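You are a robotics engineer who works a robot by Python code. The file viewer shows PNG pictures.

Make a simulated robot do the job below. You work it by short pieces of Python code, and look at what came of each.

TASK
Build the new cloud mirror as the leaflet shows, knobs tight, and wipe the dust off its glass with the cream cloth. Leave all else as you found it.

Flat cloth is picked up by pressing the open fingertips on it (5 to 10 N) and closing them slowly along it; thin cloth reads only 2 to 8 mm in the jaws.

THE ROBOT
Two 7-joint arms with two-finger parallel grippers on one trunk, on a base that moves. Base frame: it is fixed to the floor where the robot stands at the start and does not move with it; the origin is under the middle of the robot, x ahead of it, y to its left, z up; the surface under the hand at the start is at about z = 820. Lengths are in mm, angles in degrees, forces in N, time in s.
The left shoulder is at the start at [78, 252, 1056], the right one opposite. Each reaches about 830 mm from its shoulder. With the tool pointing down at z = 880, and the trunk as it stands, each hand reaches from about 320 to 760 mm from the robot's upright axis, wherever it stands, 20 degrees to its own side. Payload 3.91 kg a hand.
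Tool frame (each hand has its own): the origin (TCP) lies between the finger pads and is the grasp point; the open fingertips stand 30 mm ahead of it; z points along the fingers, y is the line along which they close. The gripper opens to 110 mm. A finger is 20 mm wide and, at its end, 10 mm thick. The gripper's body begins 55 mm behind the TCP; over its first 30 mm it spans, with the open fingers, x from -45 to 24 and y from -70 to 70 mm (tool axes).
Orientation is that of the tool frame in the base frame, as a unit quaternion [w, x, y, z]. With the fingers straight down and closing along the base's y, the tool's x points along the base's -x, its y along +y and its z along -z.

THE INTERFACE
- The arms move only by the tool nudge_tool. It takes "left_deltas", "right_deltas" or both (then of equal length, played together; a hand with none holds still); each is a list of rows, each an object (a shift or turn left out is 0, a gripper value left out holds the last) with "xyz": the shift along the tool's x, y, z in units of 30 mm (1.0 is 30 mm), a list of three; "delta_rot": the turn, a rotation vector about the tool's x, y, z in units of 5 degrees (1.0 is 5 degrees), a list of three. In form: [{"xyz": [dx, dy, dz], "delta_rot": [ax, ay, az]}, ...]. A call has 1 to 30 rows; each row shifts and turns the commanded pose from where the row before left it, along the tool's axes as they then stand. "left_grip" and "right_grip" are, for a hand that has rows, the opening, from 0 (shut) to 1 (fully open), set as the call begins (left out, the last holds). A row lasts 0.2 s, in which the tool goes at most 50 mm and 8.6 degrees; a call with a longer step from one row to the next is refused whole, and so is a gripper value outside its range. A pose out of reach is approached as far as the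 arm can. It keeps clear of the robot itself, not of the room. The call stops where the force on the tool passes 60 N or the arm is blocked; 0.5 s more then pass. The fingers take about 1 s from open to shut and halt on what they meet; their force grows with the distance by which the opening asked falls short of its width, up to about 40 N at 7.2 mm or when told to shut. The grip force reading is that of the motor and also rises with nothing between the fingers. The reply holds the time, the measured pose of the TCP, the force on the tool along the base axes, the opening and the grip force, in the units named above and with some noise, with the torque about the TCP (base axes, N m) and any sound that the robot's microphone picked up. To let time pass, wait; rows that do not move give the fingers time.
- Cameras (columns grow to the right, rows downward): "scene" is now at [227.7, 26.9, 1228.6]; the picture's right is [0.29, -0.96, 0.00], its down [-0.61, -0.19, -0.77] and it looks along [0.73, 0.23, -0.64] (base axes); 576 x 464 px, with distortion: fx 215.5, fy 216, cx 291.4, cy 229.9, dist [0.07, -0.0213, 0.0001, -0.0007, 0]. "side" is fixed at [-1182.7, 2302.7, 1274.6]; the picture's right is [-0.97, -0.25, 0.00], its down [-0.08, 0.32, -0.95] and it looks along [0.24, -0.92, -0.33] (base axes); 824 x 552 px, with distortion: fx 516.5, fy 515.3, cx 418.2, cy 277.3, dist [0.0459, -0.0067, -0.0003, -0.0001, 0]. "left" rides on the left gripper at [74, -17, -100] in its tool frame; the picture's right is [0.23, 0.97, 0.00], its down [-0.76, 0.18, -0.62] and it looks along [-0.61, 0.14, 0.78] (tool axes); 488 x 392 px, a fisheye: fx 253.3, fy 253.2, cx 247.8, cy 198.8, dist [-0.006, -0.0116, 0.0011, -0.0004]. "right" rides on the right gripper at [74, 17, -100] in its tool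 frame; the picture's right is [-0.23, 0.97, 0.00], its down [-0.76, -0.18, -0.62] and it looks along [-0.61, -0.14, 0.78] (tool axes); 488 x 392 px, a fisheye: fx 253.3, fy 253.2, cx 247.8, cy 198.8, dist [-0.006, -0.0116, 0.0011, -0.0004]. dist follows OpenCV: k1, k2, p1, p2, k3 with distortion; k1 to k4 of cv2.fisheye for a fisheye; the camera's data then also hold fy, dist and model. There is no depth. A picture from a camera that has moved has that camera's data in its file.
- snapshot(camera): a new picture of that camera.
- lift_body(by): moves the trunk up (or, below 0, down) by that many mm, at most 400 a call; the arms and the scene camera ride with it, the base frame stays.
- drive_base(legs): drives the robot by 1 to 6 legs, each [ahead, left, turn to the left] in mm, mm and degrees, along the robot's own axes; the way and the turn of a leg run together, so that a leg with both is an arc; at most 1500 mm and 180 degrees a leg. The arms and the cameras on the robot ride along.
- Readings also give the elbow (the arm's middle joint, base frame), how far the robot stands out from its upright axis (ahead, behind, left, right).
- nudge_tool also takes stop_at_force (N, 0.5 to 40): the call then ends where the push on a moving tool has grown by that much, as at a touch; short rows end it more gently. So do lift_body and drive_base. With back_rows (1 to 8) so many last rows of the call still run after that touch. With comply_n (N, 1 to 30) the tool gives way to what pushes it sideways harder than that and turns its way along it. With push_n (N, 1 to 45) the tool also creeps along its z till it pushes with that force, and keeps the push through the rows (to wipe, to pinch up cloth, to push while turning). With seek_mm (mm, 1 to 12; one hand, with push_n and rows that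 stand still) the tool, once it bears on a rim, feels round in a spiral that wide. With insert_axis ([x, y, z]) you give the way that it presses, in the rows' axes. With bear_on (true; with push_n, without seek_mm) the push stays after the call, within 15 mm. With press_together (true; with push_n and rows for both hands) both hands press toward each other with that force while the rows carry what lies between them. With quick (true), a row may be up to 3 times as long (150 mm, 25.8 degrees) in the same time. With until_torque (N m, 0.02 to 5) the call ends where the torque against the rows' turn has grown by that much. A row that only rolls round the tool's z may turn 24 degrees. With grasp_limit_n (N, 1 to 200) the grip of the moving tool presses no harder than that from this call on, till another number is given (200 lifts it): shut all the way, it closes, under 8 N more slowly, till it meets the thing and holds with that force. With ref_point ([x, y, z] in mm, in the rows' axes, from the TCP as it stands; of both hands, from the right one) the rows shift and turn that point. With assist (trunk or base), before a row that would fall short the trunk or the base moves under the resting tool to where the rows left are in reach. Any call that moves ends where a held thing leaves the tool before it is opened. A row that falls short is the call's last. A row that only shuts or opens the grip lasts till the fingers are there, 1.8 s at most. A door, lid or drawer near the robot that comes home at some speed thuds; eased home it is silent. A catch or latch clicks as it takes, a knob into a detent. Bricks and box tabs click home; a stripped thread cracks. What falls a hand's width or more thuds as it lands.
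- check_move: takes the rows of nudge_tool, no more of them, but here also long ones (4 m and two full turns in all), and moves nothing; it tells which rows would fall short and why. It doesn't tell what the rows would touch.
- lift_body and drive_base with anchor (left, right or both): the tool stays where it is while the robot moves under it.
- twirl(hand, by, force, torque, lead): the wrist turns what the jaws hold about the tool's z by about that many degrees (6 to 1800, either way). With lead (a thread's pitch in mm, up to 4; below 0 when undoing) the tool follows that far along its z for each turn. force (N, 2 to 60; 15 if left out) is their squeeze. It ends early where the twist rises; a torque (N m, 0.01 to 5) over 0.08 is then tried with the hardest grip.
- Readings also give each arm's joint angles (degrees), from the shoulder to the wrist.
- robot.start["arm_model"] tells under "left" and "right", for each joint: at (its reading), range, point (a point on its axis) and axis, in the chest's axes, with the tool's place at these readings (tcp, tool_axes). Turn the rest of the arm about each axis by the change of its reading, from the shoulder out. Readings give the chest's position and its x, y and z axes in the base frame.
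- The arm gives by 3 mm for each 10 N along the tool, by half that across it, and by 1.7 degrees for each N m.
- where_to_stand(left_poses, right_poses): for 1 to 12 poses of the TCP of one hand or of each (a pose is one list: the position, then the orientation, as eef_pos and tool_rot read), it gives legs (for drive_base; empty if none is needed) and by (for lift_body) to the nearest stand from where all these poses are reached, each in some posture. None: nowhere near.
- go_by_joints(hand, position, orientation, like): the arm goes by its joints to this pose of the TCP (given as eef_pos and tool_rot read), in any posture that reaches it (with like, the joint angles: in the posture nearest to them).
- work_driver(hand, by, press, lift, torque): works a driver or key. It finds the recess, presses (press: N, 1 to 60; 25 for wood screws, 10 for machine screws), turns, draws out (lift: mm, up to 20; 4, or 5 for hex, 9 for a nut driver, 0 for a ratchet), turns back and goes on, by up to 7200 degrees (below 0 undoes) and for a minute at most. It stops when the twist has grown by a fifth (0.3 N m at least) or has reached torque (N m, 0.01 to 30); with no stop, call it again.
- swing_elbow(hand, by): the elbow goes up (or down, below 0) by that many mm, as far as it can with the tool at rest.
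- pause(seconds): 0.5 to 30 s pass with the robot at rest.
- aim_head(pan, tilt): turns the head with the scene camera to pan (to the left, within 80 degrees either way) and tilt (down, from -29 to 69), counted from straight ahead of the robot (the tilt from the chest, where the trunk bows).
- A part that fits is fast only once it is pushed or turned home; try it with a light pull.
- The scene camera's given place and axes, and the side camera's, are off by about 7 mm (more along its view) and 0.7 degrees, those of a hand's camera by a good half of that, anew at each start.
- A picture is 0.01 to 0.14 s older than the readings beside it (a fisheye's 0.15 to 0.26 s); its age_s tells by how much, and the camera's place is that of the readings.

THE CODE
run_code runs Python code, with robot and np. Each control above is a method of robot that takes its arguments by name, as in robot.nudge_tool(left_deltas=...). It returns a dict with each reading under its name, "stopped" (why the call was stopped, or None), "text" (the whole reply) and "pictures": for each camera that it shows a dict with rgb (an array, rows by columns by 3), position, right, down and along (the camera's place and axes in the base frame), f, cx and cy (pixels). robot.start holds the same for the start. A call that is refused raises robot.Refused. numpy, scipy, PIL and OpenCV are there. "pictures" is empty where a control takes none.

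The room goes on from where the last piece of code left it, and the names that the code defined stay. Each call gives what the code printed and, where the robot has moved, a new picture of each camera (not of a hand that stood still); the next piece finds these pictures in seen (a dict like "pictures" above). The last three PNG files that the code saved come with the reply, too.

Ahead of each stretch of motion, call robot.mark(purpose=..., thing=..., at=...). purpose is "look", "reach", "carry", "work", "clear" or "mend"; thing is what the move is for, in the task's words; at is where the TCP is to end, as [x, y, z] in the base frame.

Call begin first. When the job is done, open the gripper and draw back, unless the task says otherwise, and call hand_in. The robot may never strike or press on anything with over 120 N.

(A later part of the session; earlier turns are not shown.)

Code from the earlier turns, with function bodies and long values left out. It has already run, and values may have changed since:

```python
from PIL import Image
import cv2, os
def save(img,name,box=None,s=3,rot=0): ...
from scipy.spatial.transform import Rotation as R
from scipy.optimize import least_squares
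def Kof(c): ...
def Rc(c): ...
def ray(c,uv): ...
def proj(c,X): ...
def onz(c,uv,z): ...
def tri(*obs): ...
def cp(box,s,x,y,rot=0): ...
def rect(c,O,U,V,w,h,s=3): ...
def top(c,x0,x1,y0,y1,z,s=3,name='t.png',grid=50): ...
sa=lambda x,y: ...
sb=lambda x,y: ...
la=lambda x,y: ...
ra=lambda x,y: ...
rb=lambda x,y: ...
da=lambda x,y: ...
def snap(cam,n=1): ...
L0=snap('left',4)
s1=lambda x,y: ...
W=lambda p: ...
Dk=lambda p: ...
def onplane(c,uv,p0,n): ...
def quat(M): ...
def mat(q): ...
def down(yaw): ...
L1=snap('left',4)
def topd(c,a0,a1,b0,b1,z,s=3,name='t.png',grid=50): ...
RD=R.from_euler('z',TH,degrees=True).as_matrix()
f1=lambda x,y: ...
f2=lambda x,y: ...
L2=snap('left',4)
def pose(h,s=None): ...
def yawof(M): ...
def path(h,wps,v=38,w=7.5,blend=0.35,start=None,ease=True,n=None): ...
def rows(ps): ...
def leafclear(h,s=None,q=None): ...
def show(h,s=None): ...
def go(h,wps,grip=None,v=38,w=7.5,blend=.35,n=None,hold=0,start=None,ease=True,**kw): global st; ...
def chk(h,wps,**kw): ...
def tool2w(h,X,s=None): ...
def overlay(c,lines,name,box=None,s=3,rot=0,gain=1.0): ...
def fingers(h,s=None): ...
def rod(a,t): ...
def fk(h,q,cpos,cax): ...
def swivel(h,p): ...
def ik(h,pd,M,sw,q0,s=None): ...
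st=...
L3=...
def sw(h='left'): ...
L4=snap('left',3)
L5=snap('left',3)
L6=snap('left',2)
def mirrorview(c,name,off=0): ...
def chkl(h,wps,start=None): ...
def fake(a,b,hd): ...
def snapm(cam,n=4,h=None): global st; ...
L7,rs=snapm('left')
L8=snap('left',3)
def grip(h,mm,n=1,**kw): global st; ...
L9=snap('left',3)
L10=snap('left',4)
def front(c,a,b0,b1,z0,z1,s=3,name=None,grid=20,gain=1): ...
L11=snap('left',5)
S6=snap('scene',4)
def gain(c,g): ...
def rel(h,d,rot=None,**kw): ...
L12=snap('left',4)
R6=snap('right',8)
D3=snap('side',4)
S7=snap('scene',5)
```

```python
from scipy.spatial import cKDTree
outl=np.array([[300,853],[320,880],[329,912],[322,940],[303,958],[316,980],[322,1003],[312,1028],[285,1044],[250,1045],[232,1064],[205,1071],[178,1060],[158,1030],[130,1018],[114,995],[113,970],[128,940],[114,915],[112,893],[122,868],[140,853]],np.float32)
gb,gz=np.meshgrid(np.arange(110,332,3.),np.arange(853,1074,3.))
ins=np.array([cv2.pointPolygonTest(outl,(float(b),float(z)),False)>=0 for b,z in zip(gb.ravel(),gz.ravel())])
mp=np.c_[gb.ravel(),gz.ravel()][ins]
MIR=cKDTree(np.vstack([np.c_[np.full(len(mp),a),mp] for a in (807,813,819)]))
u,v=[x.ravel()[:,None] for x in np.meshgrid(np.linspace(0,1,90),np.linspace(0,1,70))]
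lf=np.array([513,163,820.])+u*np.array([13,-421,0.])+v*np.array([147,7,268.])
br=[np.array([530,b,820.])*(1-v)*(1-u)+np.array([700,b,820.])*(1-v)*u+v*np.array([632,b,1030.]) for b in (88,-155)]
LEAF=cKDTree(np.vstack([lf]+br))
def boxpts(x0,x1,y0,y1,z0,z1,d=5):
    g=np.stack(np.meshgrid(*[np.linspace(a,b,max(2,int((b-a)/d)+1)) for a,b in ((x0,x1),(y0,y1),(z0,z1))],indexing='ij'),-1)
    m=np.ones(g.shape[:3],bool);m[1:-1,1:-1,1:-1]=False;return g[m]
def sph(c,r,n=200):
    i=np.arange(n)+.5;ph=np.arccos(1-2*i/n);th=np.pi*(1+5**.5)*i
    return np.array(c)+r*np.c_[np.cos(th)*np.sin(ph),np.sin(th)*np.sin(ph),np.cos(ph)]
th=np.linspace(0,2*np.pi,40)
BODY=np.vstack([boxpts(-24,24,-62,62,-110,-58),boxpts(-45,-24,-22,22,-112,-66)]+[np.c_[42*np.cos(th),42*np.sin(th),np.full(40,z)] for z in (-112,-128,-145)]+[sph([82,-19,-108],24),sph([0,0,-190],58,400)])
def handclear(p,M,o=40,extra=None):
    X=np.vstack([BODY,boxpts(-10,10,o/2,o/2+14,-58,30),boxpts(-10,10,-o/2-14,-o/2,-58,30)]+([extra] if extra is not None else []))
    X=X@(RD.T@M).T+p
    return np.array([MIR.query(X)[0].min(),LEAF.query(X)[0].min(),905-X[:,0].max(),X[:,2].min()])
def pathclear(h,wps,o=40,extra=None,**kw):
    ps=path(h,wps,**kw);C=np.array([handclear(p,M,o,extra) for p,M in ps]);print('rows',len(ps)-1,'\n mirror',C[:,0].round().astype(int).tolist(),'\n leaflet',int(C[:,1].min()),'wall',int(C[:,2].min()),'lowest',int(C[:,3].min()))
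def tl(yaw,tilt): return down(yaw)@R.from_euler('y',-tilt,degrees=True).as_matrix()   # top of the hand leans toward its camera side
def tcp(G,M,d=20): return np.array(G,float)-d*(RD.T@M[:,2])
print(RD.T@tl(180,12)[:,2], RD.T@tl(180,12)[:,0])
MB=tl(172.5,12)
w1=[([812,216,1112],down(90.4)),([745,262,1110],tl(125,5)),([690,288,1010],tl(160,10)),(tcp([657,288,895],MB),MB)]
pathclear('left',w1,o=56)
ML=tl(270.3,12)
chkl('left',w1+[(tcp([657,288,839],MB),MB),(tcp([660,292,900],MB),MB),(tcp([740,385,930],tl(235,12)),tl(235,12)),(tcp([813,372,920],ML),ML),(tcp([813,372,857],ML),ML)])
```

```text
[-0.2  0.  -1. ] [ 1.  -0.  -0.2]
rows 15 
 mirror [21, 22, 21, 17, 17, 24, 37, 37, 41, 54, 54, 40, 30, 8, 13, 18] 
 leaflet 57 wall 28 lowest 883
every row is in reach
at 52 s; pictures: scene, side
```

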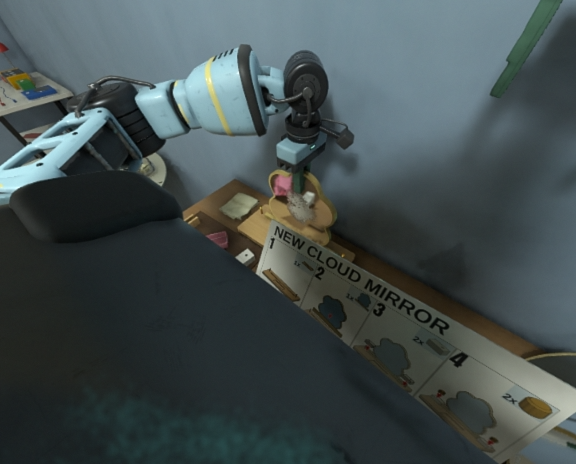

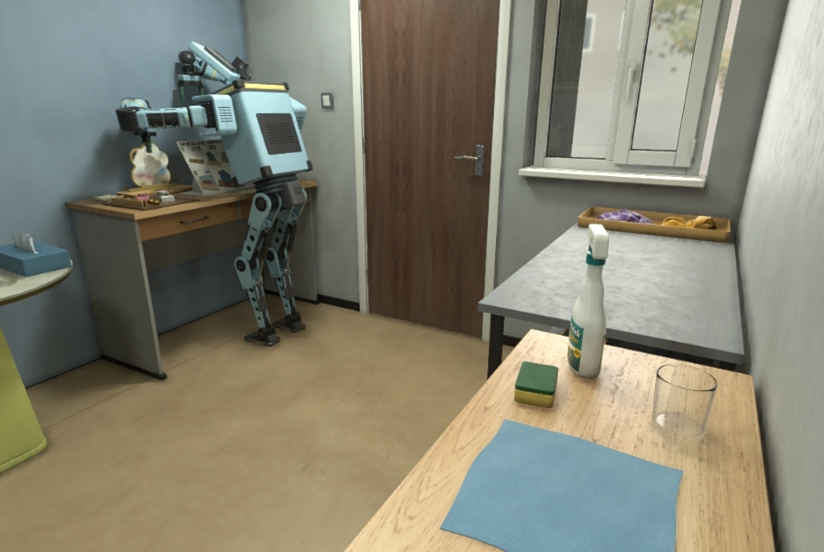

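```python
MB=tl(172.5,8);ML=tl(270.3,8)
w1=[([812,216,1115],down(90.4)),([720,262,1110],tl(128,3)),([660,288,1020],tl(160,6)),(tcp([657,288,892],MB),MB)]
pathclear('left',w1,o=54)
print(handclear(tcp([813,372,857],ML),ML,32),handclear(tcp([813,372,900],ML),ML,32))
robot.mark(purpose='clear',thing='cloud mirror',at=list(W([812,216,1115])))
grip('left',54,1)
robot.mark(purpose='reach',thing='first clamp',at=list(W(tcp([657,288,839],MB))))
go('left',w1,hold=2)
L13=snap('left',4);st13=st
topd(L13,600,720,240,340,850,8,'a.png',10);
```

```text
rows 15 
 mirror [20, 21, 20, 17, 18, 27, 43, 54, 65, 80, 74, 65, 55, 32, 26, 25] 
 leaflet 46 wall 28 lowest 880
[ 21.1 220.4  29.9 845.7] [ 20.1 220.1  29.9 888.7]
left t 52.3 pos [ 814.3  215.9 1054.5] yaw 90.4 z-axis [ -0.1  -0.1 -57.3] F [ 0.6  0.4 -0.2] T [-0.02, -0.0, 0.0] open 54.6 0.1 
   q [101.1, 53.4, -76.3, 103.5, -91.5, 99.1, -40.0] elbow [ 593.   428.1 1196.1] leaf 127 stopped None
   > left joints allow a turn about the tool's z of: [130.0, -210.0]
left t 55.9 pos [657.8 288.2 910.4] yaw 172.4 z-axis [ -8.    0.9 -56.7] F [-0.8 -0.3  0.3] T [0.01, -0.02, 0.02] open 54.6 0.1 
   q [85.9, 76.8, -88.2, 125.3, -99.8, 83.2, 41.7] elbow [ 469.5  498.  1174.8] leaf 67 stopped None
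   > left joints allow a turn about the tool's z of: [210.0, -130.0]
at 56 s; pictures: scene, left, side, a.png
```

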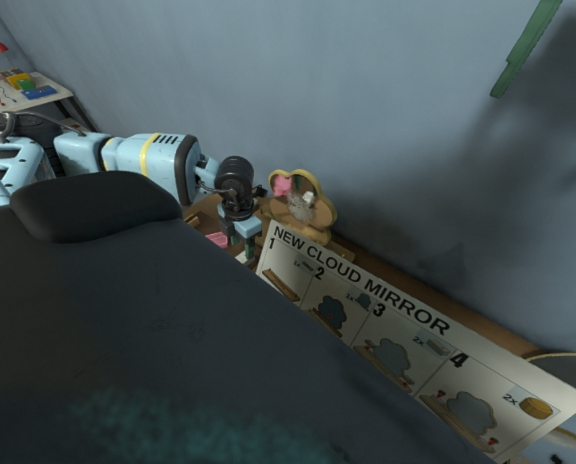

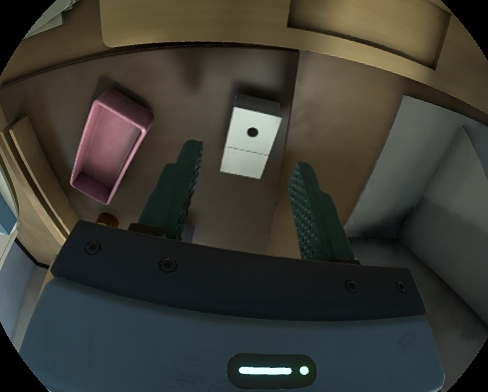

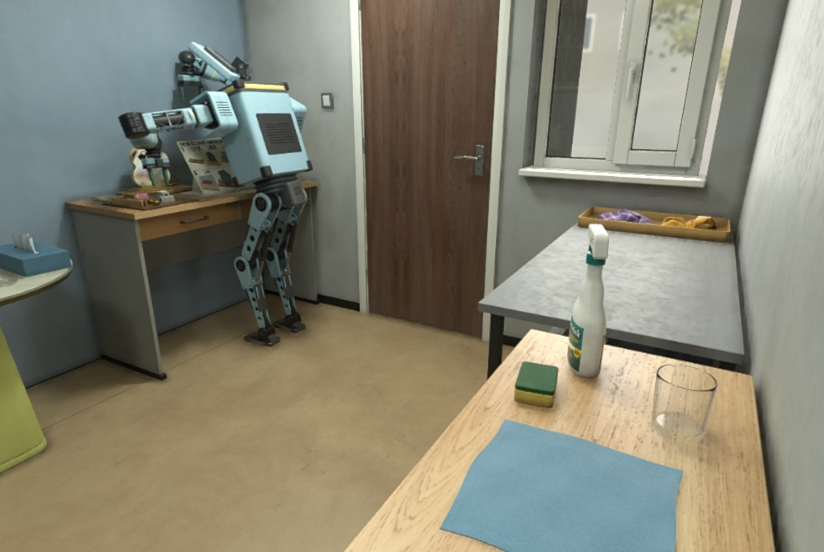

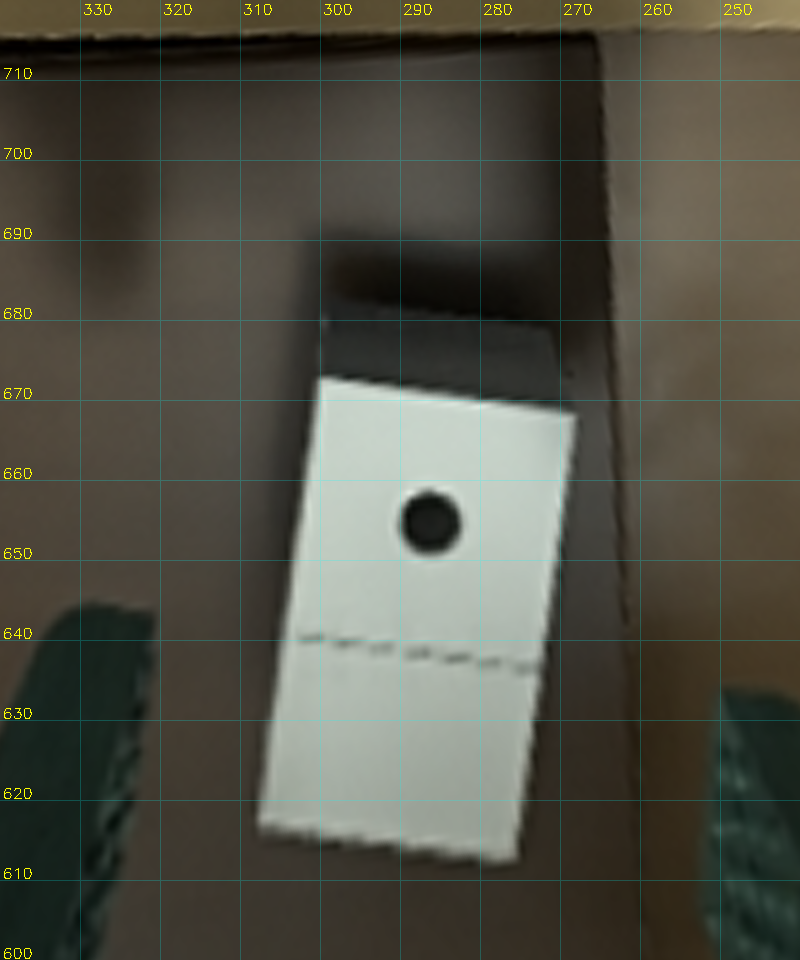

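```python
def darkblob(c,X,rad=9,z=None):
    X=np.array(X,float)
    for it in range(3):
        im=rect(c,W(X+[rad,rad,0]),W([0,-1,0]),W([-1,0,0]),2*rad,2*rad,6).astype(float).mean(2)
        yy,xx=np.mgrid[:im.shape[0],:im.shape[1]];m=np.hypot(xx-rad*6+.5,yy-rad*6+.5)<rad*6
        hi=np.percentile(im[m],70);lo=im[m].min();w=np.clip(hi-.25*(hi-lo)-im,0,None)*m
        X=X+np.array([rad-((w*yy).sum()/w.sum()+.5)/6,rad-((w*xx).sum()/w.sum()+.5)/6,0])
    return X,proj(c,W(X)),hi-lo
views=dict(L0=L0,L1=L1,L2=L2,L3=L3,L6=L6,L7=L7,L8=L8,L9=L9,L10=L10,L11=L11,L12=L12,L13=L13)
OBS=[]
for nm,X0,vs in [('hB',[658,287,850],'L2 L3 L6 L7 L8 L9 L10 L11 L12 L13'),('hA',[505,357,850],'L0 L1 L7 L8 L9 L10 L11 L12')]:
    for k in vs.split():
        X,uv,ct=darkblob(views[k],X0);print(nm,k,X,uv,round(ct),Dk(views[k]['position']));OBS.append((nm,k,uv))
```

```text
hB L2 [660.7 287.4 850. ] [275.4  45.7] 141 [ 641.6  228.9 1357.5]
hB L3 [661.1 289.4 850. ] [348.1  30.5] 162 [ 702.1  163.6 1191.2]
hB L6 [654.8 286.1 850. ] [407.6  68.1] 153 [667.2 208.4 963.7]
hB L7 [659.  286.3 850. ] [402.9  81.2] 188 [ 637.9  541.5 1219.8]
hB L8 [657.5 287.  850. ] [430.8  95.8] 190 [ 638.   540.9 1139.1]
hB L9 [658.4 285.6 850. ] [431.2  95.6] 178 [ 639.1  541.  1140.6]
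hB L10 [656.6 290.2 850. ] [331.5 145.6] 169 [ 834.7  146.1 1216.6]
hB L11 [657.4 289.2 850. ] [337.1 163.1] 168 [ 831.2  142.7 1167.1]
hB L12 [656.8 289.  850. ] [339.2 167.4] 173 [ 829.6  142.7 1154.7]
hB L13 [654.6 286.2 850. ] [252.1 131.9] 191 [745.4 293.3 999.9]
hA L0 [508.8 360.5 850. ] [170.6 183.4] 159 [ 223.6  368.1 1208.1]
hA L1 [510.3 358.8 850. ] [187.4 145.8] 168 [ 224.7  367.  1357.6]
hA L7 [505.5 358.  850. ] [331.4 145.4] 153 [ 637.9  541.5 1219.8]
hA L8 [504.7 359.  850. ] [346.2 170.4] 164 [ 638.   540.9 1139.1]
hA L9 [504.1 358.2 850. ] [346.2 170.3] 154 [ 639.1  541.  1140.6]
hA L10 [503.  362.8 850. ] [381.3 195.8] 210 [ 834.7  146.1 1216.6]
hA L11 [503.4 361.2 850. ] [388.6 214.2] 192 [ 831.2  142.7 1167.1]
hA L12 [503.5 360.7 850. ] [390.9 218.4] 172 [ 829.6  142.7 1154.7]
at 56 s; pictures: none, as the robot has not moved
```

```python
def adj(c,x):
    d=dict(c);Rm=Rc(c);d['position']=c['position']+Rm.T@x[:3]
    N=R.from_rotvec(x[3:6],degrees=True).as_matrix()@Rm;d['right'],d['down'],d['along']=N;return d
views.update(L4=L4,L5=L5)
def ob(nm,k,a,b,z): OBS2.append((nm,k,proj(views[k],W([a,b,z]))))
OBS2=[o for o in OBS if o[1]!='L6']
# base corners (first place), read off the rectified views at z=842
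for k,vals in dict(L2=[(762,102),(761.5,-6.5),(837.5,180.5),(837,-89)],L3=[(763.5,101.8),(763,-8.5),(839,181.7),(838,-88.5)],L4=[(762,100),(762,-10.3),(837,179),(836.7,-90.3)],L5=[(762.5,100.6),(762.5,-10.8),(838,180.6),(838,-91.3)]).items():
    for nm,(a,b) in zip(['r1','r2','g1','g2'],vals): ob(nm,k,a,b,842)
for k,z,vals in [('L13',850,[(672.8,300.3),(668.2,268),(612.3,275.3),(616.7,307.8)]),('L3',849,[(679.4,304),(675,271.2),(618.8,279),(623.6,311.6)]),('L7',849,[(677.5,299.8),(673,267.4),(616.8,275),(621.5,307.3)])]:
    for nm,(a,b) in zip(['c1','c2','c3','c4'],vals): ob(nm,k,a,b,z)
names=sorted({o[0] for o in OBS2});vk=sorted({o[1] for o in OBS2})
X0=np.array([Dk(tri(*[(views[k],uv) for n,k,uv in OBS2 if n==nm])[0]) for nm in names])
def res(x):
    Xs=x[6:6+3*len(names)].reshape(-1,3);E=x[6+3*len(names):].reshape(-1,6)
    cs={k:adj(adj(views[k],x[:6]),E[i]) for i,k in enumerate(vk)}
    r=[(proj(cs[k],W(Xs[names.index(n)]))-uv)/.3 for n,k,uv in OBS2]
    sg=np.array([[3,3,1,.15,.15,.15] if k in('L0','L1') else [.7,.7,.7,.07,.07,.07] for k in vk])
    return np.r_[np.concatenate(r),x[:3]/2.5,x[3:6]/.3,(E/sg).ravel()]
o=least_squares(res,np.r_[np.zeros(6),X0.ravel(),np.zeros(6*len(vk))])
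cov=np.linalg.inv(o.jac.T@o.jac);print(o.cost,np.round(o.x[:6],2).tolist(),np.round(np.sqrt(np.diag(cov))[:6],2).tolist())
for n,X in zip(names,o.x[6:6+3*len(names)].reshape(-1,3)): print(n,X)
for k,E in zip(vk,o.x[6+3*len(names):].reshape(-1,6)): print(k,np.round(E,2).tolist())
CAL=o.x[:6]
overlay(adj(L13,CAL),fingers('left',st13),'a.png',(120,110,380,280),5.5,0,1.6)
```

```text
17.684831857466037 [0.9, -1.77, -2.57, 0.08, 0.28, -0.19] [0.67, 1.78, 1.84, 0.12, 0.11, 0.11]
c1 [677.3 301.1 852.4]
c2 [672.5 269.1 852.2]
c3 [617.  276.7 852.1]
c4 [621.9 308.8 852.4]
g1 [835.4 179.2 843.1]
g2 [833.7 -90.9 843.1]
hA [506.4 359.7 852.2]
hB [659.  287.2 852.1]
r1 [759.7 100.2 843.3]
r2 [759.2 -10.4 842.4]
L0 [1.28, 0.84, 0.05, 0.02, -0.03, 0.0]
L1 [2.89, 0.18, 0.08, 0.01, -0.07, -0.01]
L10 [-0.02, -0.59, -0.1, -0.05, -0.01, 0.03]
L11 [0.07, 0.07, 0.05, 0.0, 0.0, -0.0]
L12 [-0.26, 0.16, 0.05, 0.01, 0.02, -0.01]
L13 [-0.76, -0.48, -0.38, -0.02, 0.03, 0.0]
L2 [-0.01, 0.5, -0.37, 0.01, 0.01, 0.03]
L3 [-0.69, -0.87, 0.05, -0.04, 0.03, 0.06]
L4 [0.39, 0.43, -0.29, 0.02, -0.02, -0.01]
L5 [0.43, -0.36, 0.67, 0.0, 0.02, -0.05]
L7 [0.08, 0.56, 0.24, 0.03, 0.01, -0.04]
L8 [0.42, 0.35, -0.4, 0.01, -0.04, -0.01]
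L9 [0.21, 0.04, 0.22, 0.01, -0.0, -0.0]
at 56 s; pictures: a.png
```

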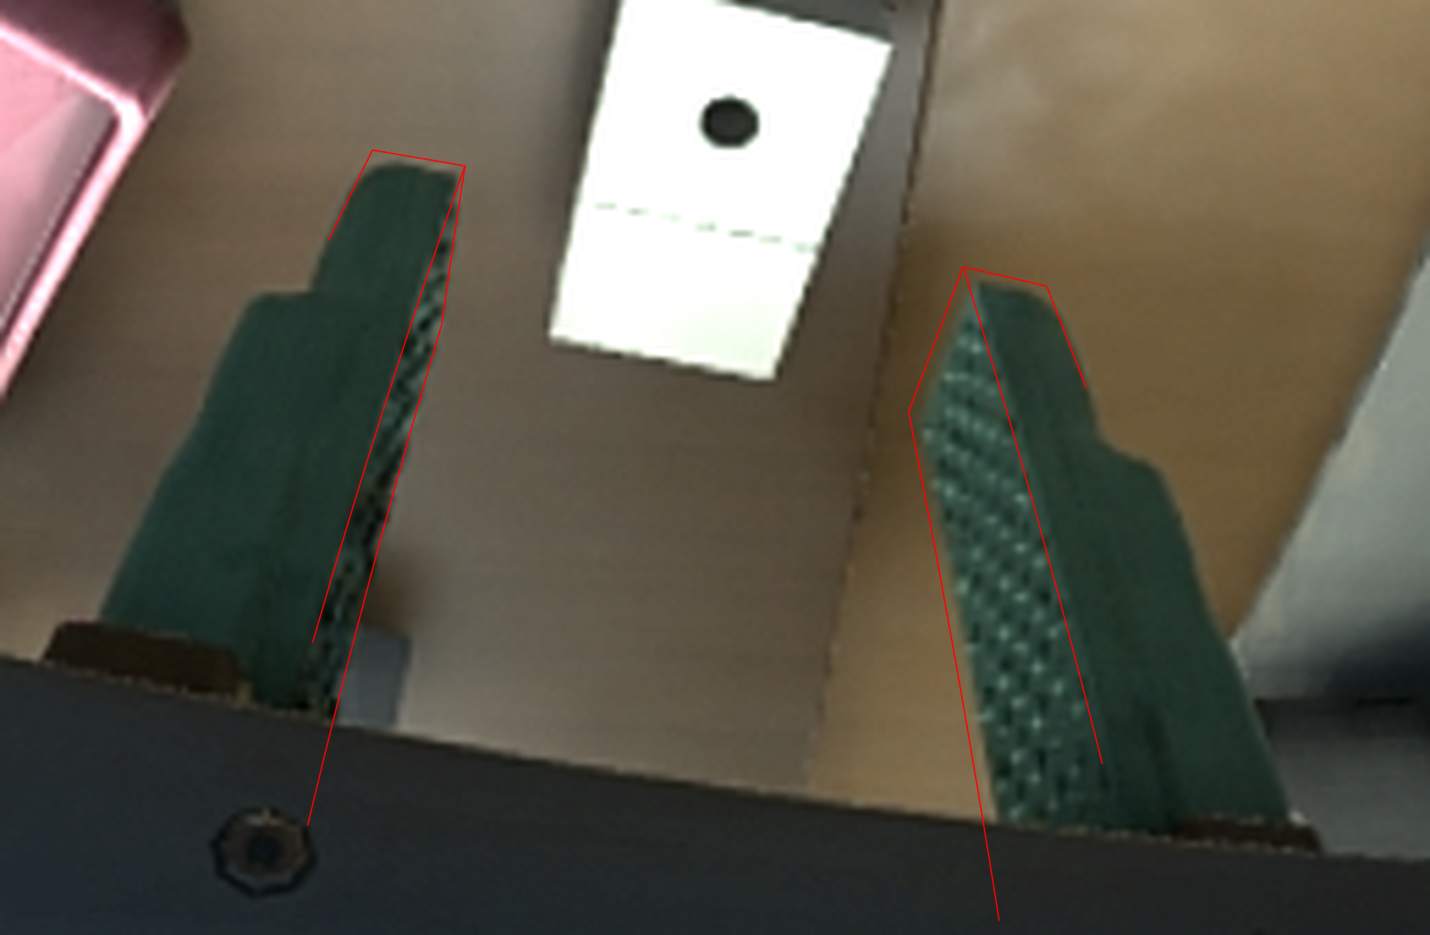

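```python
def res2(x):
    Xs=x[6:6+3*len(names)].reshape(-1,3)
    return np.r_[res(x),[(Xs[names.index(n),2]-841.8)/.4 for n in ('r1','r2','g1','g2')]]
o=least_squares(res2,o.x);CAL=o.x[:6];print(o.cost,np.round(CAL,2).tolist())
for n,X in zip(names,o.x[6:6+3*len(names)].reshape(-1,3)): print(n,X)
def Ls(n=4): return adj(snap('left',n),CAL)
X,uv,_=darkblob(adj(L13,CAL),[658,287,851]);print(X)
G=np.array([X[0]-1.5,X[1]+.2,839])
go('left',[(tcp(G,MB),MB)],v=14,hold=1)
L14=Ls();st14=st;print(darkblob(L14,X))
grip('left',0,2,grasp_limit_n=200)
L15=Ls();st15=st;print(darkblob(L15,X))
topd(L15,600,720,240,340,851,8,'a.png',10);
```

```text
17.9433432106249 [0.92, -2.59, -1.66, 0.09, 0.29, -0.2]
c1 [677.2 301.1 851.2]
c2 [672.5 269.1 851.1]
c3 [617.  276.7 851. ]
c4 [621.9 308.9 851.3]
g1 [835.4 179.2 841.8]
g2 [833.7 -91.  841.8]
hA [506.4 359.7 851. ]
hB [659.  287.2 851. ]
r1 [759.7 100.3 841.9]
r2 [759.  -10.2 841.8]
[658.3 286.3 851. ]
left t 57.2 pos [660.  285.  858.4] yaw 172.4 z-axis [ -8.    0.9 -56.7] F [ 0.1 -1.1  0. ] T [-0.02, -0.01, -0.02] open 54.6 0.0 
   q [80.3, 73.3, -90.6, 120.7, -105.4, 77.3, 41.9] elbow [ 483.9  486.3 1154.5] leaf 69 stopped None
   > left joints allow a turn about the tool's z of: [210.0, -130.0]
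(array([663.1, 287.1, 851. ]), array([246.9, 180.9]), np.float64(164.0))
left t 58.2 pos [660.9 285.8 859. ] yaw 172.4 z-axis [ -8.    1.  -56.7] F [-0.7  0.3  0.1] T [0.03, 0.05, -0.02] open 30.8 40.0 
   q [80.3, 73.2, -90.6, 120.6, -105.4, 77.3, 41.8] elbow [ 483.9  486.3 1154.5] leaf 69 stopped None
   > left joints allow a turn about the tool's z of: [210.0, -130.0]
(array([660. , 287.9, 851. ]), array([245.4, 185.6]), np.float64(148.0))
at 58 s; pictures: scene, left, side, a.png
```

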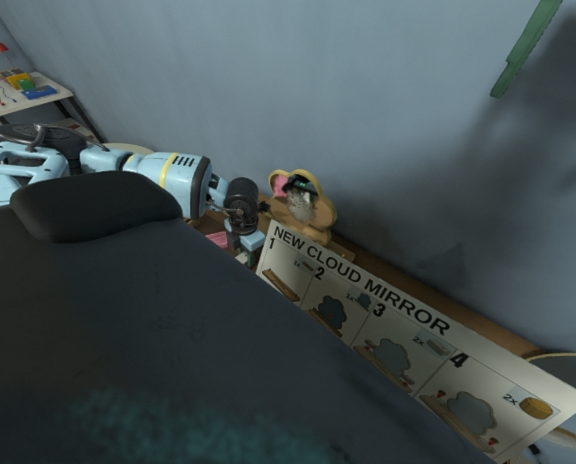

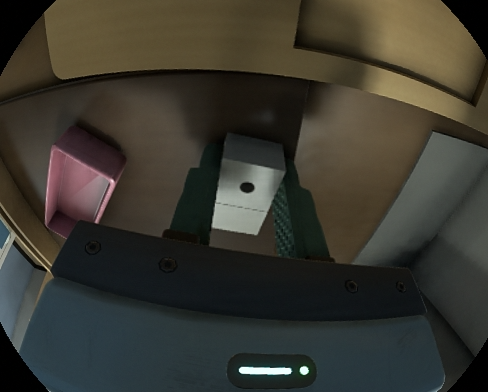

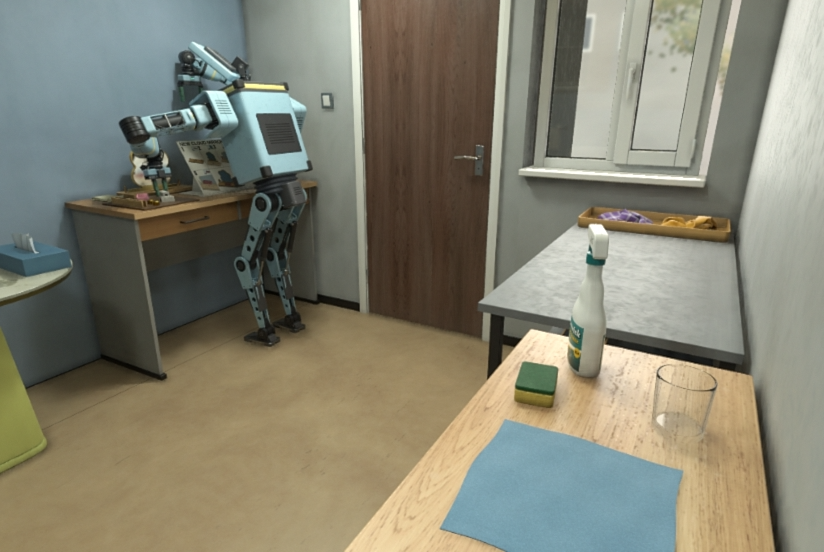

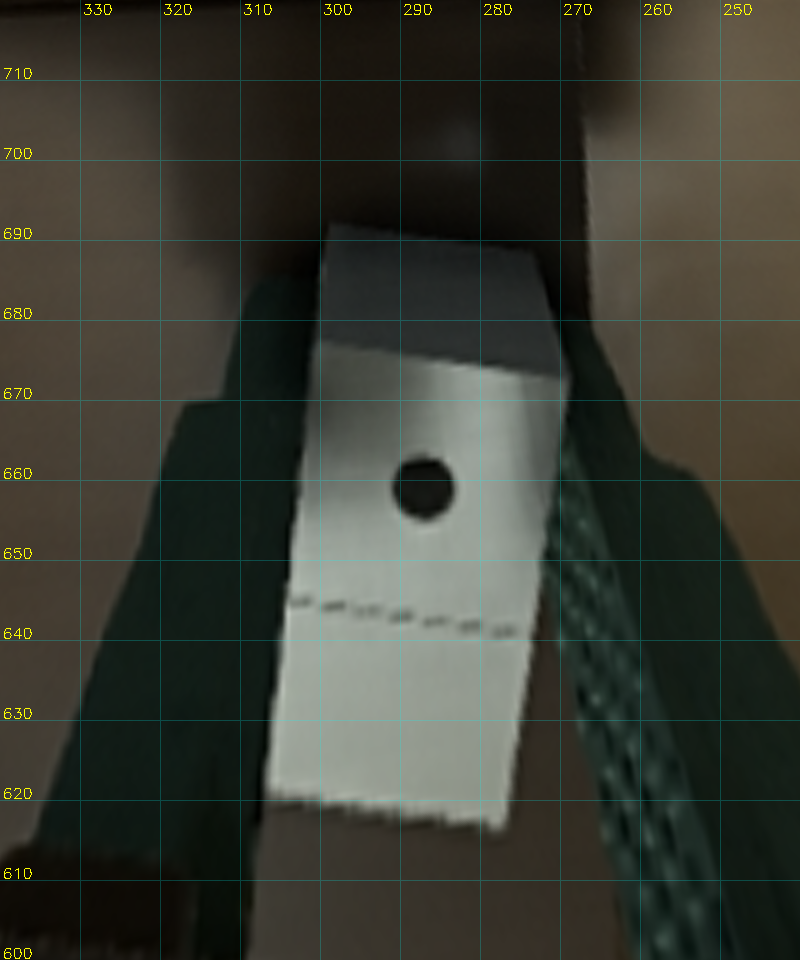

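```python
def tocam(c,X): return (W(X)-c['position'])@Rc(c).T
def fromcam(c,x): return Dk(np.array(x)@Rc(c)+c['position'])
def clamp_pts(hole,hd):
    u=np.array([np.cos(np.radians(hd)),np.sin(np.radians(hd)),0]);v=np.array([-u[1],u[0],0]);h=np.array(hole,float)
    return [h,h-[0,0,28],h+16*u+16*v,h+16*u-16*v,h-40*u-16*v,h-40*u+16*v]
HC=[tocam(L15,x) for x in clamp_pts([659,287.2,851],-7.7)]
w2=[(tcp([655,292,895],MB),MB),(tcp([685,385,925],tl(225,8)),tl(225,8)),(tcp([765,392,925],tl(262,8)),tl(262,8)),(tcp([811,380,920],ML),ML)]
CLP=boxpts(-40,18,-16,16,6,38)
pathclear('left',w2,o=32,extra=CLP)
robot.mark(purpose='carry',thing='first clamp',at=list(W(tcp([811,370,858],ML))))
go('left',w2,v=30,hold=3)
L16=Ls();st16=st
topd(gain(L16,1.3),760,860,320,430,841.8,9,'a.png',10)
print([fromcam(L16,x) for x in HC],Dk(L16['position']))
save(gain(L16,1.3)['rgb'],'b.png',(160,60,340,260),6)
```

```text
rows 16 
 mirror [24, 25, 27, 25, 33, 51, 72, 67, 64, 63, 62, 53, 41, 40, 42, 16, 12] 
 leaflet 61 wall 31 lowest 818
left t 62.3 pos [809.4 384.  941.5] yaw 270.2 z-axis [  0.2  -7.6 -56.8] F [ 0.2 -0.3  0. ] T [-0.03, 0.01, 0.0] open 30.8 39.9 
   q [90.1, 69.4, -81.5, 88.4, -88.6, 79.4, 108.2] elbow [ 514.8  479.6 1173.8] leaf 209 stopped None
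   > left joints allow a turn about the tool's z of: [280.0, -60.0]
[array([811.3, 381.8, 932. ]), array([811.3, 382.1, 904. ]), array([795.2, 397.8, 932.2]), array([827.2, 397.9, 932.2]), array([827.4, 341.9, 931.8]), array([795.4, 341.8, 931.7])] [ 793.9  472.8 1029.7]
at 62 s; pictures: scene, left, side, a.png, b.png
```

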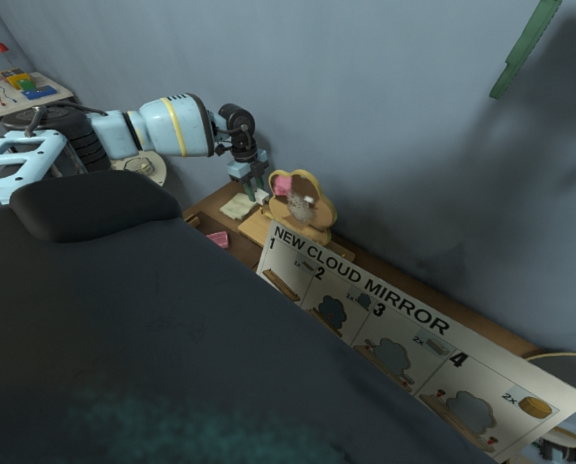

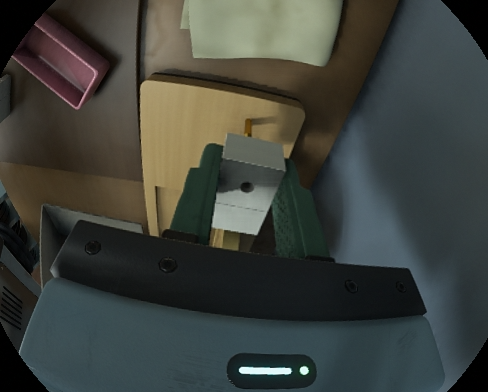

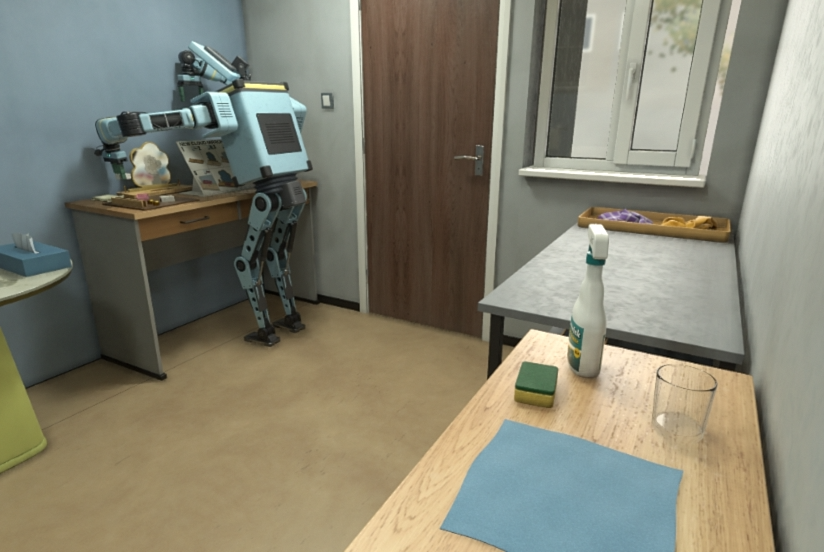

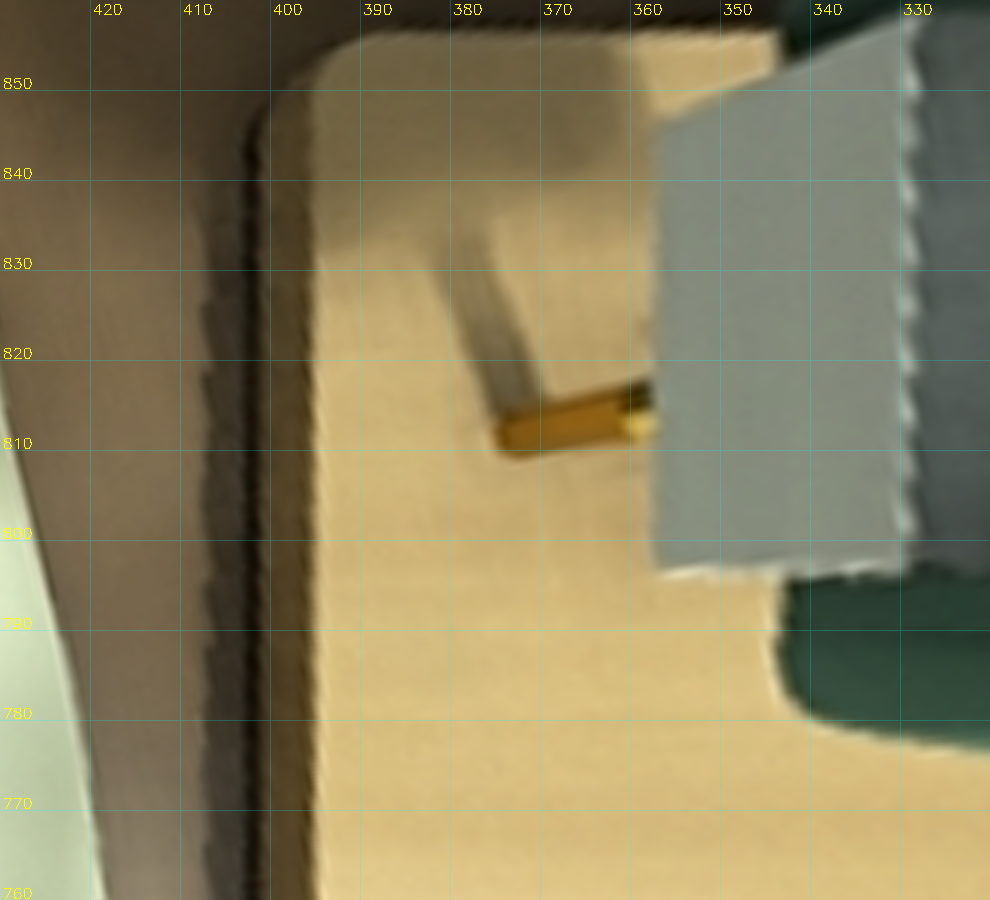

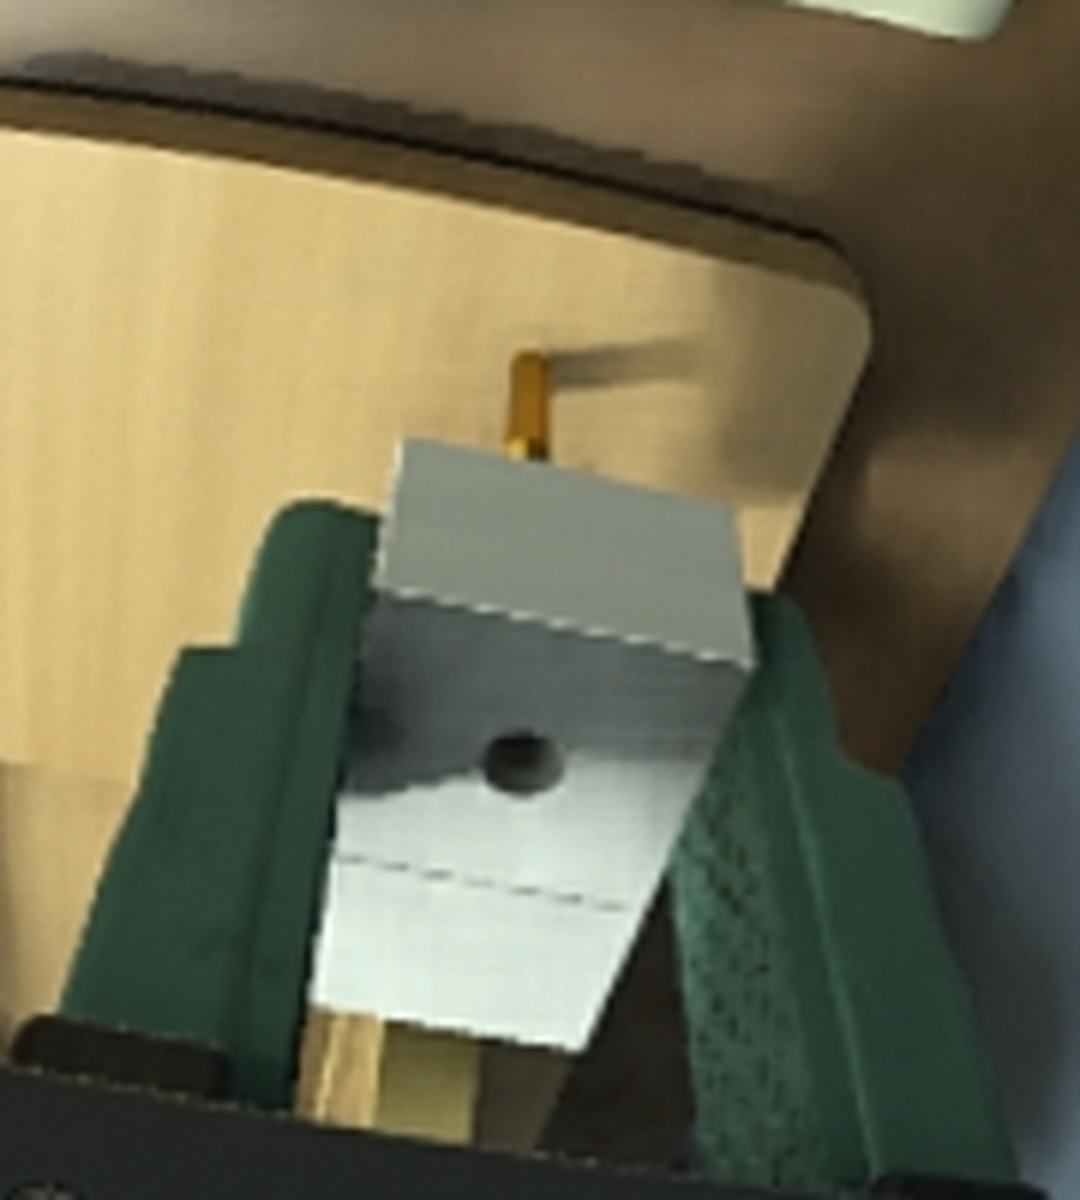

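```python
rel('left',[0.3,-9.8,-21],v=8,hold=3)
L17=Ls();st17=st
topd(gain(L17,1.3),770,850,330,410,841.8,11,'a.png',10)
print([fromcam(L17,x) for x in HC],Dk(L17['position']))
A=adj(L4,CAL)
for foot,tip in [((843,195.6),(867.5,227.5)),((843,-107.5),(868.5,-137.5))]:
    f=Dk(onz(A,proj(L4,W([*foot,842])),841.8));t=Dk(onz(A,proj(L4,W([*tip,842])),841.8));c=Dk(A['position'])
    print(f,'tip z',c[2]-(c[2]-841.8)*np.linalg.norm((f-c)[:2])/np.linalg.norm((t-c)[:2]))
```

```text
left t 63.8 pos [810.5 371.1 920.4] yaw 270.2 z-axis [  0.2  -7.6 -56.8] F [ 0.  -0.2 -1. ] T [0.02, 0.0, 0.0] open 30.8 40.3 
   q [87.9, 68.2, -82.1, 88.6, -89.8, 76.8, 109.4] elbow [ 516.1  474.1 1166.3] leaf 198 stopped None
   > left joints allow a turn about the tool's z of: [280.0, -60.0]
[array([810.9, 371.7, 911.6]), array([810.9, 371.9, 883.6]), array([794.9, 387.7, 911.7]), array([826.9, 387.8, 911.7]), array([827.1, 331.8, 911.3]), array([795.1, 331.7, 911.3])] [ 793.6  462.6 1009.3]
[841.  194.7 841.8] tip z 875.1865507568572
[ 839.5 -108.5  841.8] tip z 875.8685522551008
at 64 s; pictures: scene, left, side, a.png
```

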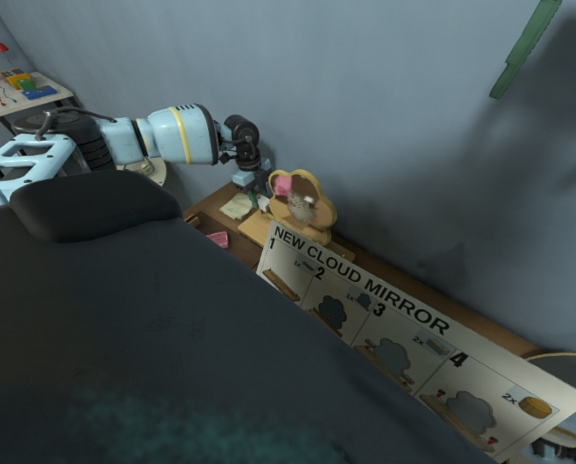

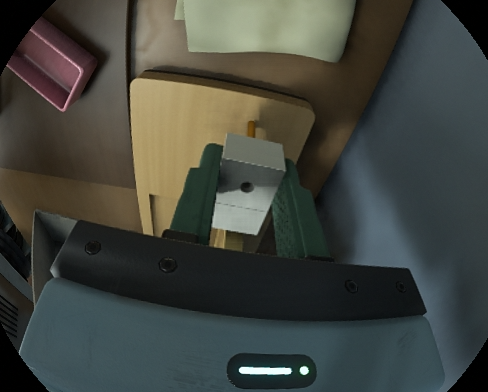

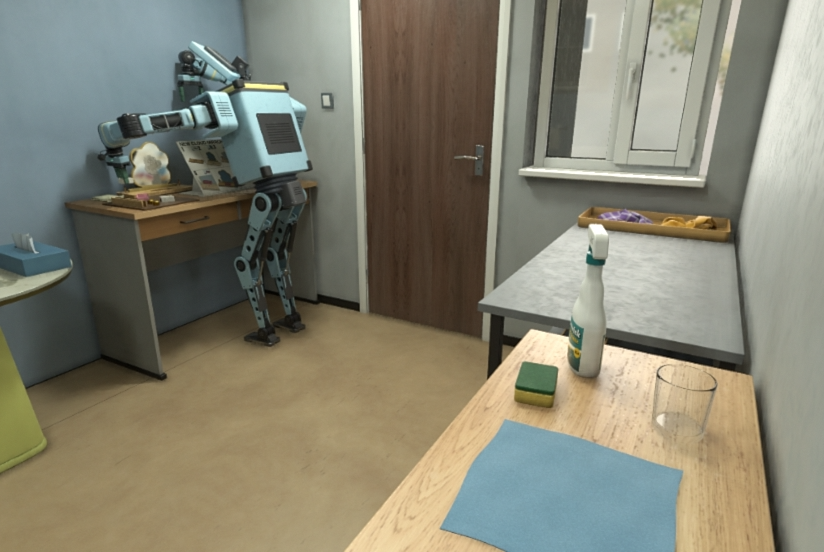

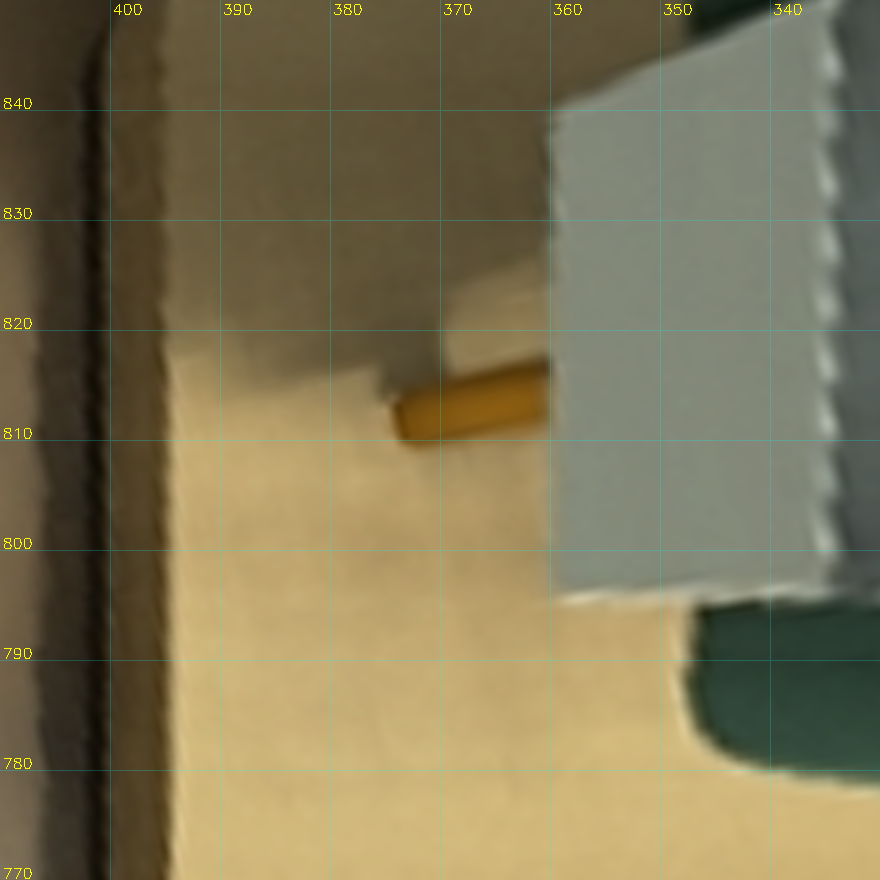

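```python
p,M=pose('left')
go('left',[(p+[1.1,-0.2,-4],M),(p+[1.1,-0.2,-47],M)],v=3.5,ease=False,stop_at_force=6)
L18=Ls();st18=st
print([fromcam(L18,x) for x in HC])
save(gain(L18,1.3)['rgb'],'b.png',(150,60,350,260),6)
```

```text
left t 67.0 pos [811.5 371.1 873.7] yaw 270.3 z-axis [ -0.1  -7.9 -56.8] F [-0.6 -0.1 -1.2] T [-0.02, -0.01, -0.04] open 30.8 39.8 
   q [83.4, 65.6, -83.1, 84.5, -90.6, 71.6, 107.5] elbow [ 524.6  466.3 1149. ] leaf 196 stopped None
   > left joints allow a turn about the tool's z of: [280.0, -60.0]
[array([811.4, 370.8, 864.1]), array([811.2, 370.9, 836.1]), array([795.3, 386.8, 864.2]), array([827.3, 386.9, 864.1]), array([827.5, 330.9, 863.9]), array([795.5, 330.8, 864.1])]
at 67 s; pictures: scene, left, side, b.png
```

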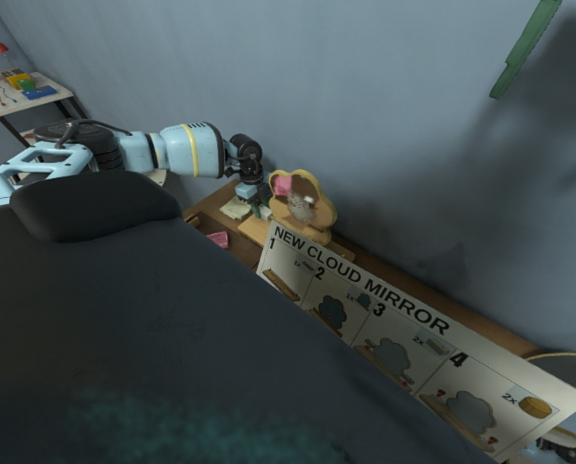

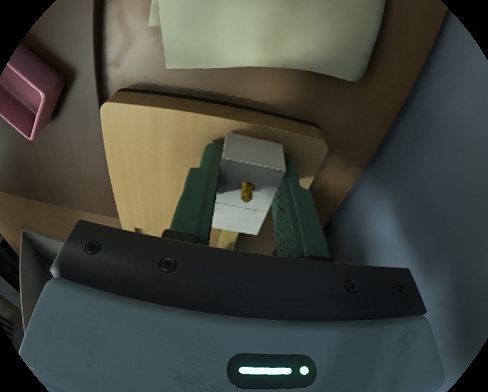

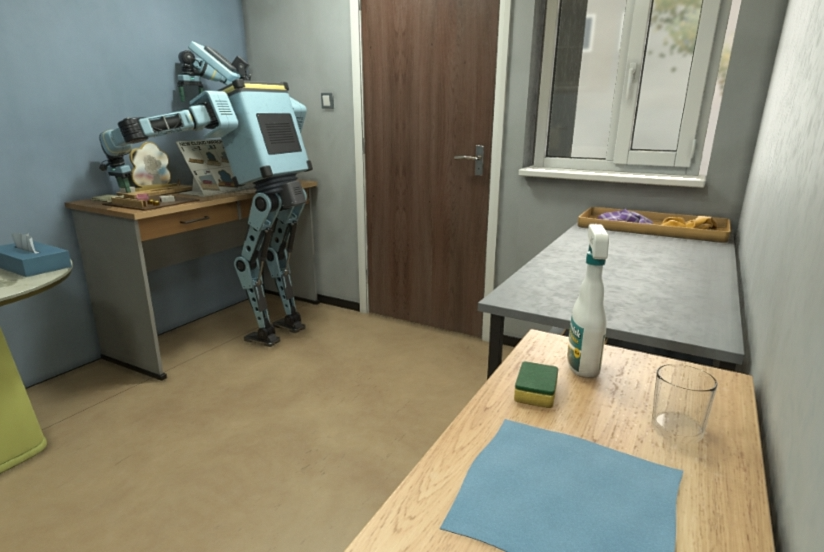

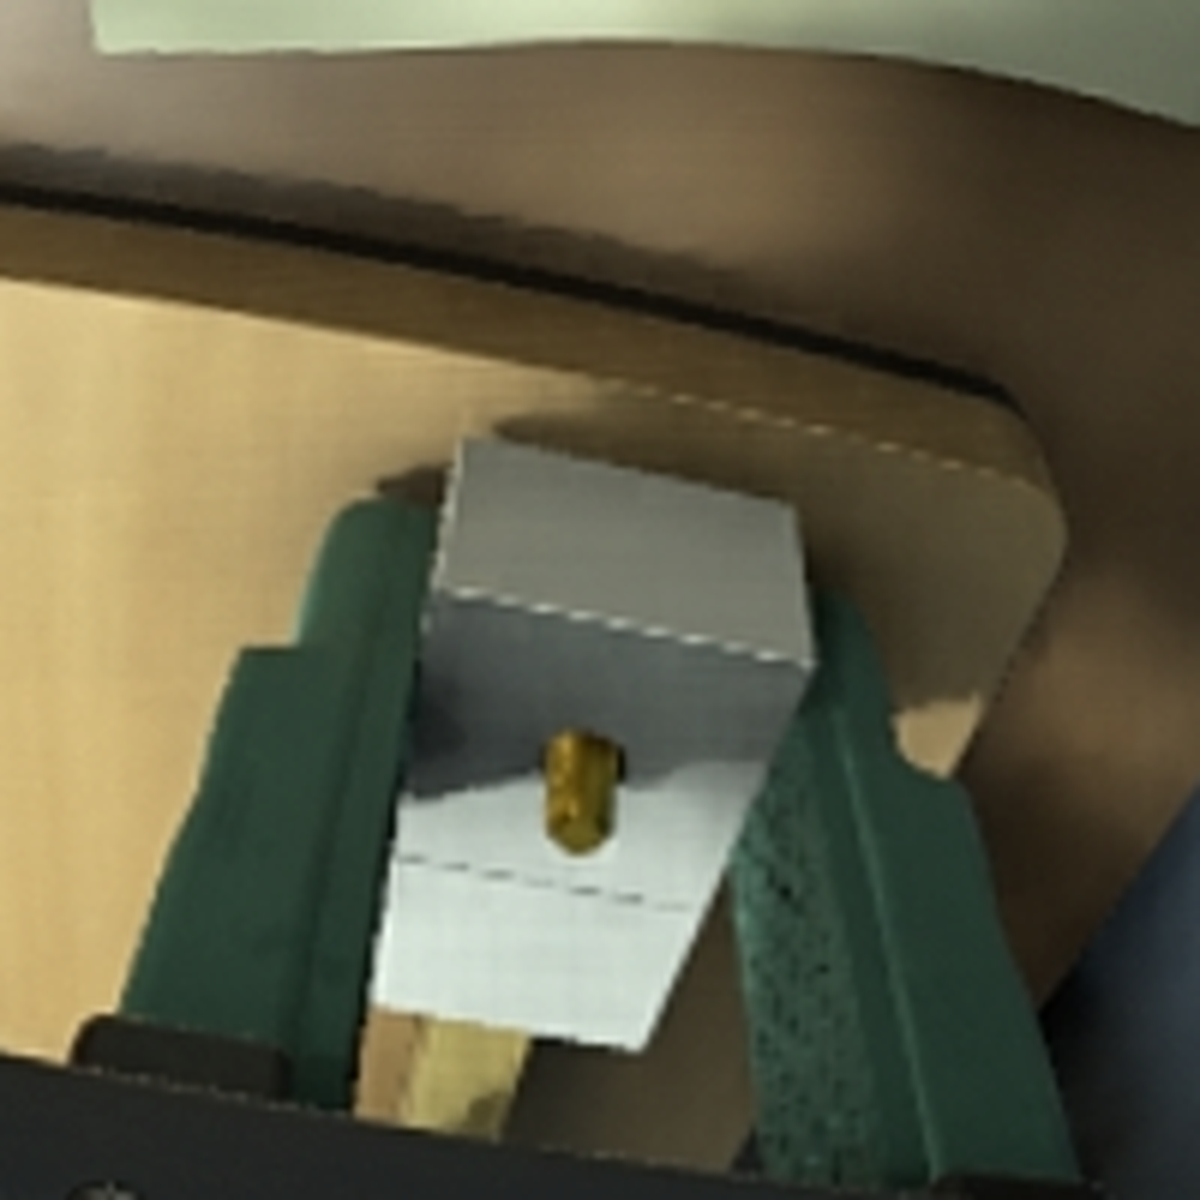

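```python
rel('left',[0,0.4,-12],v=1.5,ease=False,stop_at_force=10)
L18=Ls();st18=st
print([fromcam(L18,x) for x in HC])
save(gain(L18,1.3)['rgb'],'b.png',(150,60,350,260),6)
MA=tl(71.5,10);MR=tl(90.3,10)
X,uv,_=darkblob(adj(L8,CAL),[506,359,851]);print(X)
topd(adj(L8,CAL),430,570,320,490,851,7,'a.png',10);
```

```text
left t 68.7 pos [811.6 371.  873.7] yaw 270.2 z-axis [ -0.   -7.8 -56.8] F [ 0.5  1.3 -0.4] T [-0.01, 0.02, 0.01] open 30.8 40.5 
   q [83.3, 65.6, -83.0, 84.5, -90.7, 71.7, 107.6] elbow [ 524.6  466.3 1149. ] leaf 196 stopped stopped in row 6 (left hand): the force on the tool changed by as much as was asked; the commanded pose now lies on the row's line, as far along as the tool got
   > left joints allow a turn about the tool's z of: [280.0, -60.0]
   > stopped in row 6 (left hand): the force on the tool changed by as much as was asked; the commanded pose now lies on the row's line, as far along as the tool got
[array([811.4, 370.6, 864.1]), array([811.2, 370.7, 836.1]), array([795.3, 386.6, 864.2]), array([827.3, 386.7, 864. ]), array([827.5, 330.7, 863.9]), array([795.5, 330.6, 864. ])]
[506.8 360.9 851. ]
at 69 s; pictures: scene, side, b.png, a.png
```

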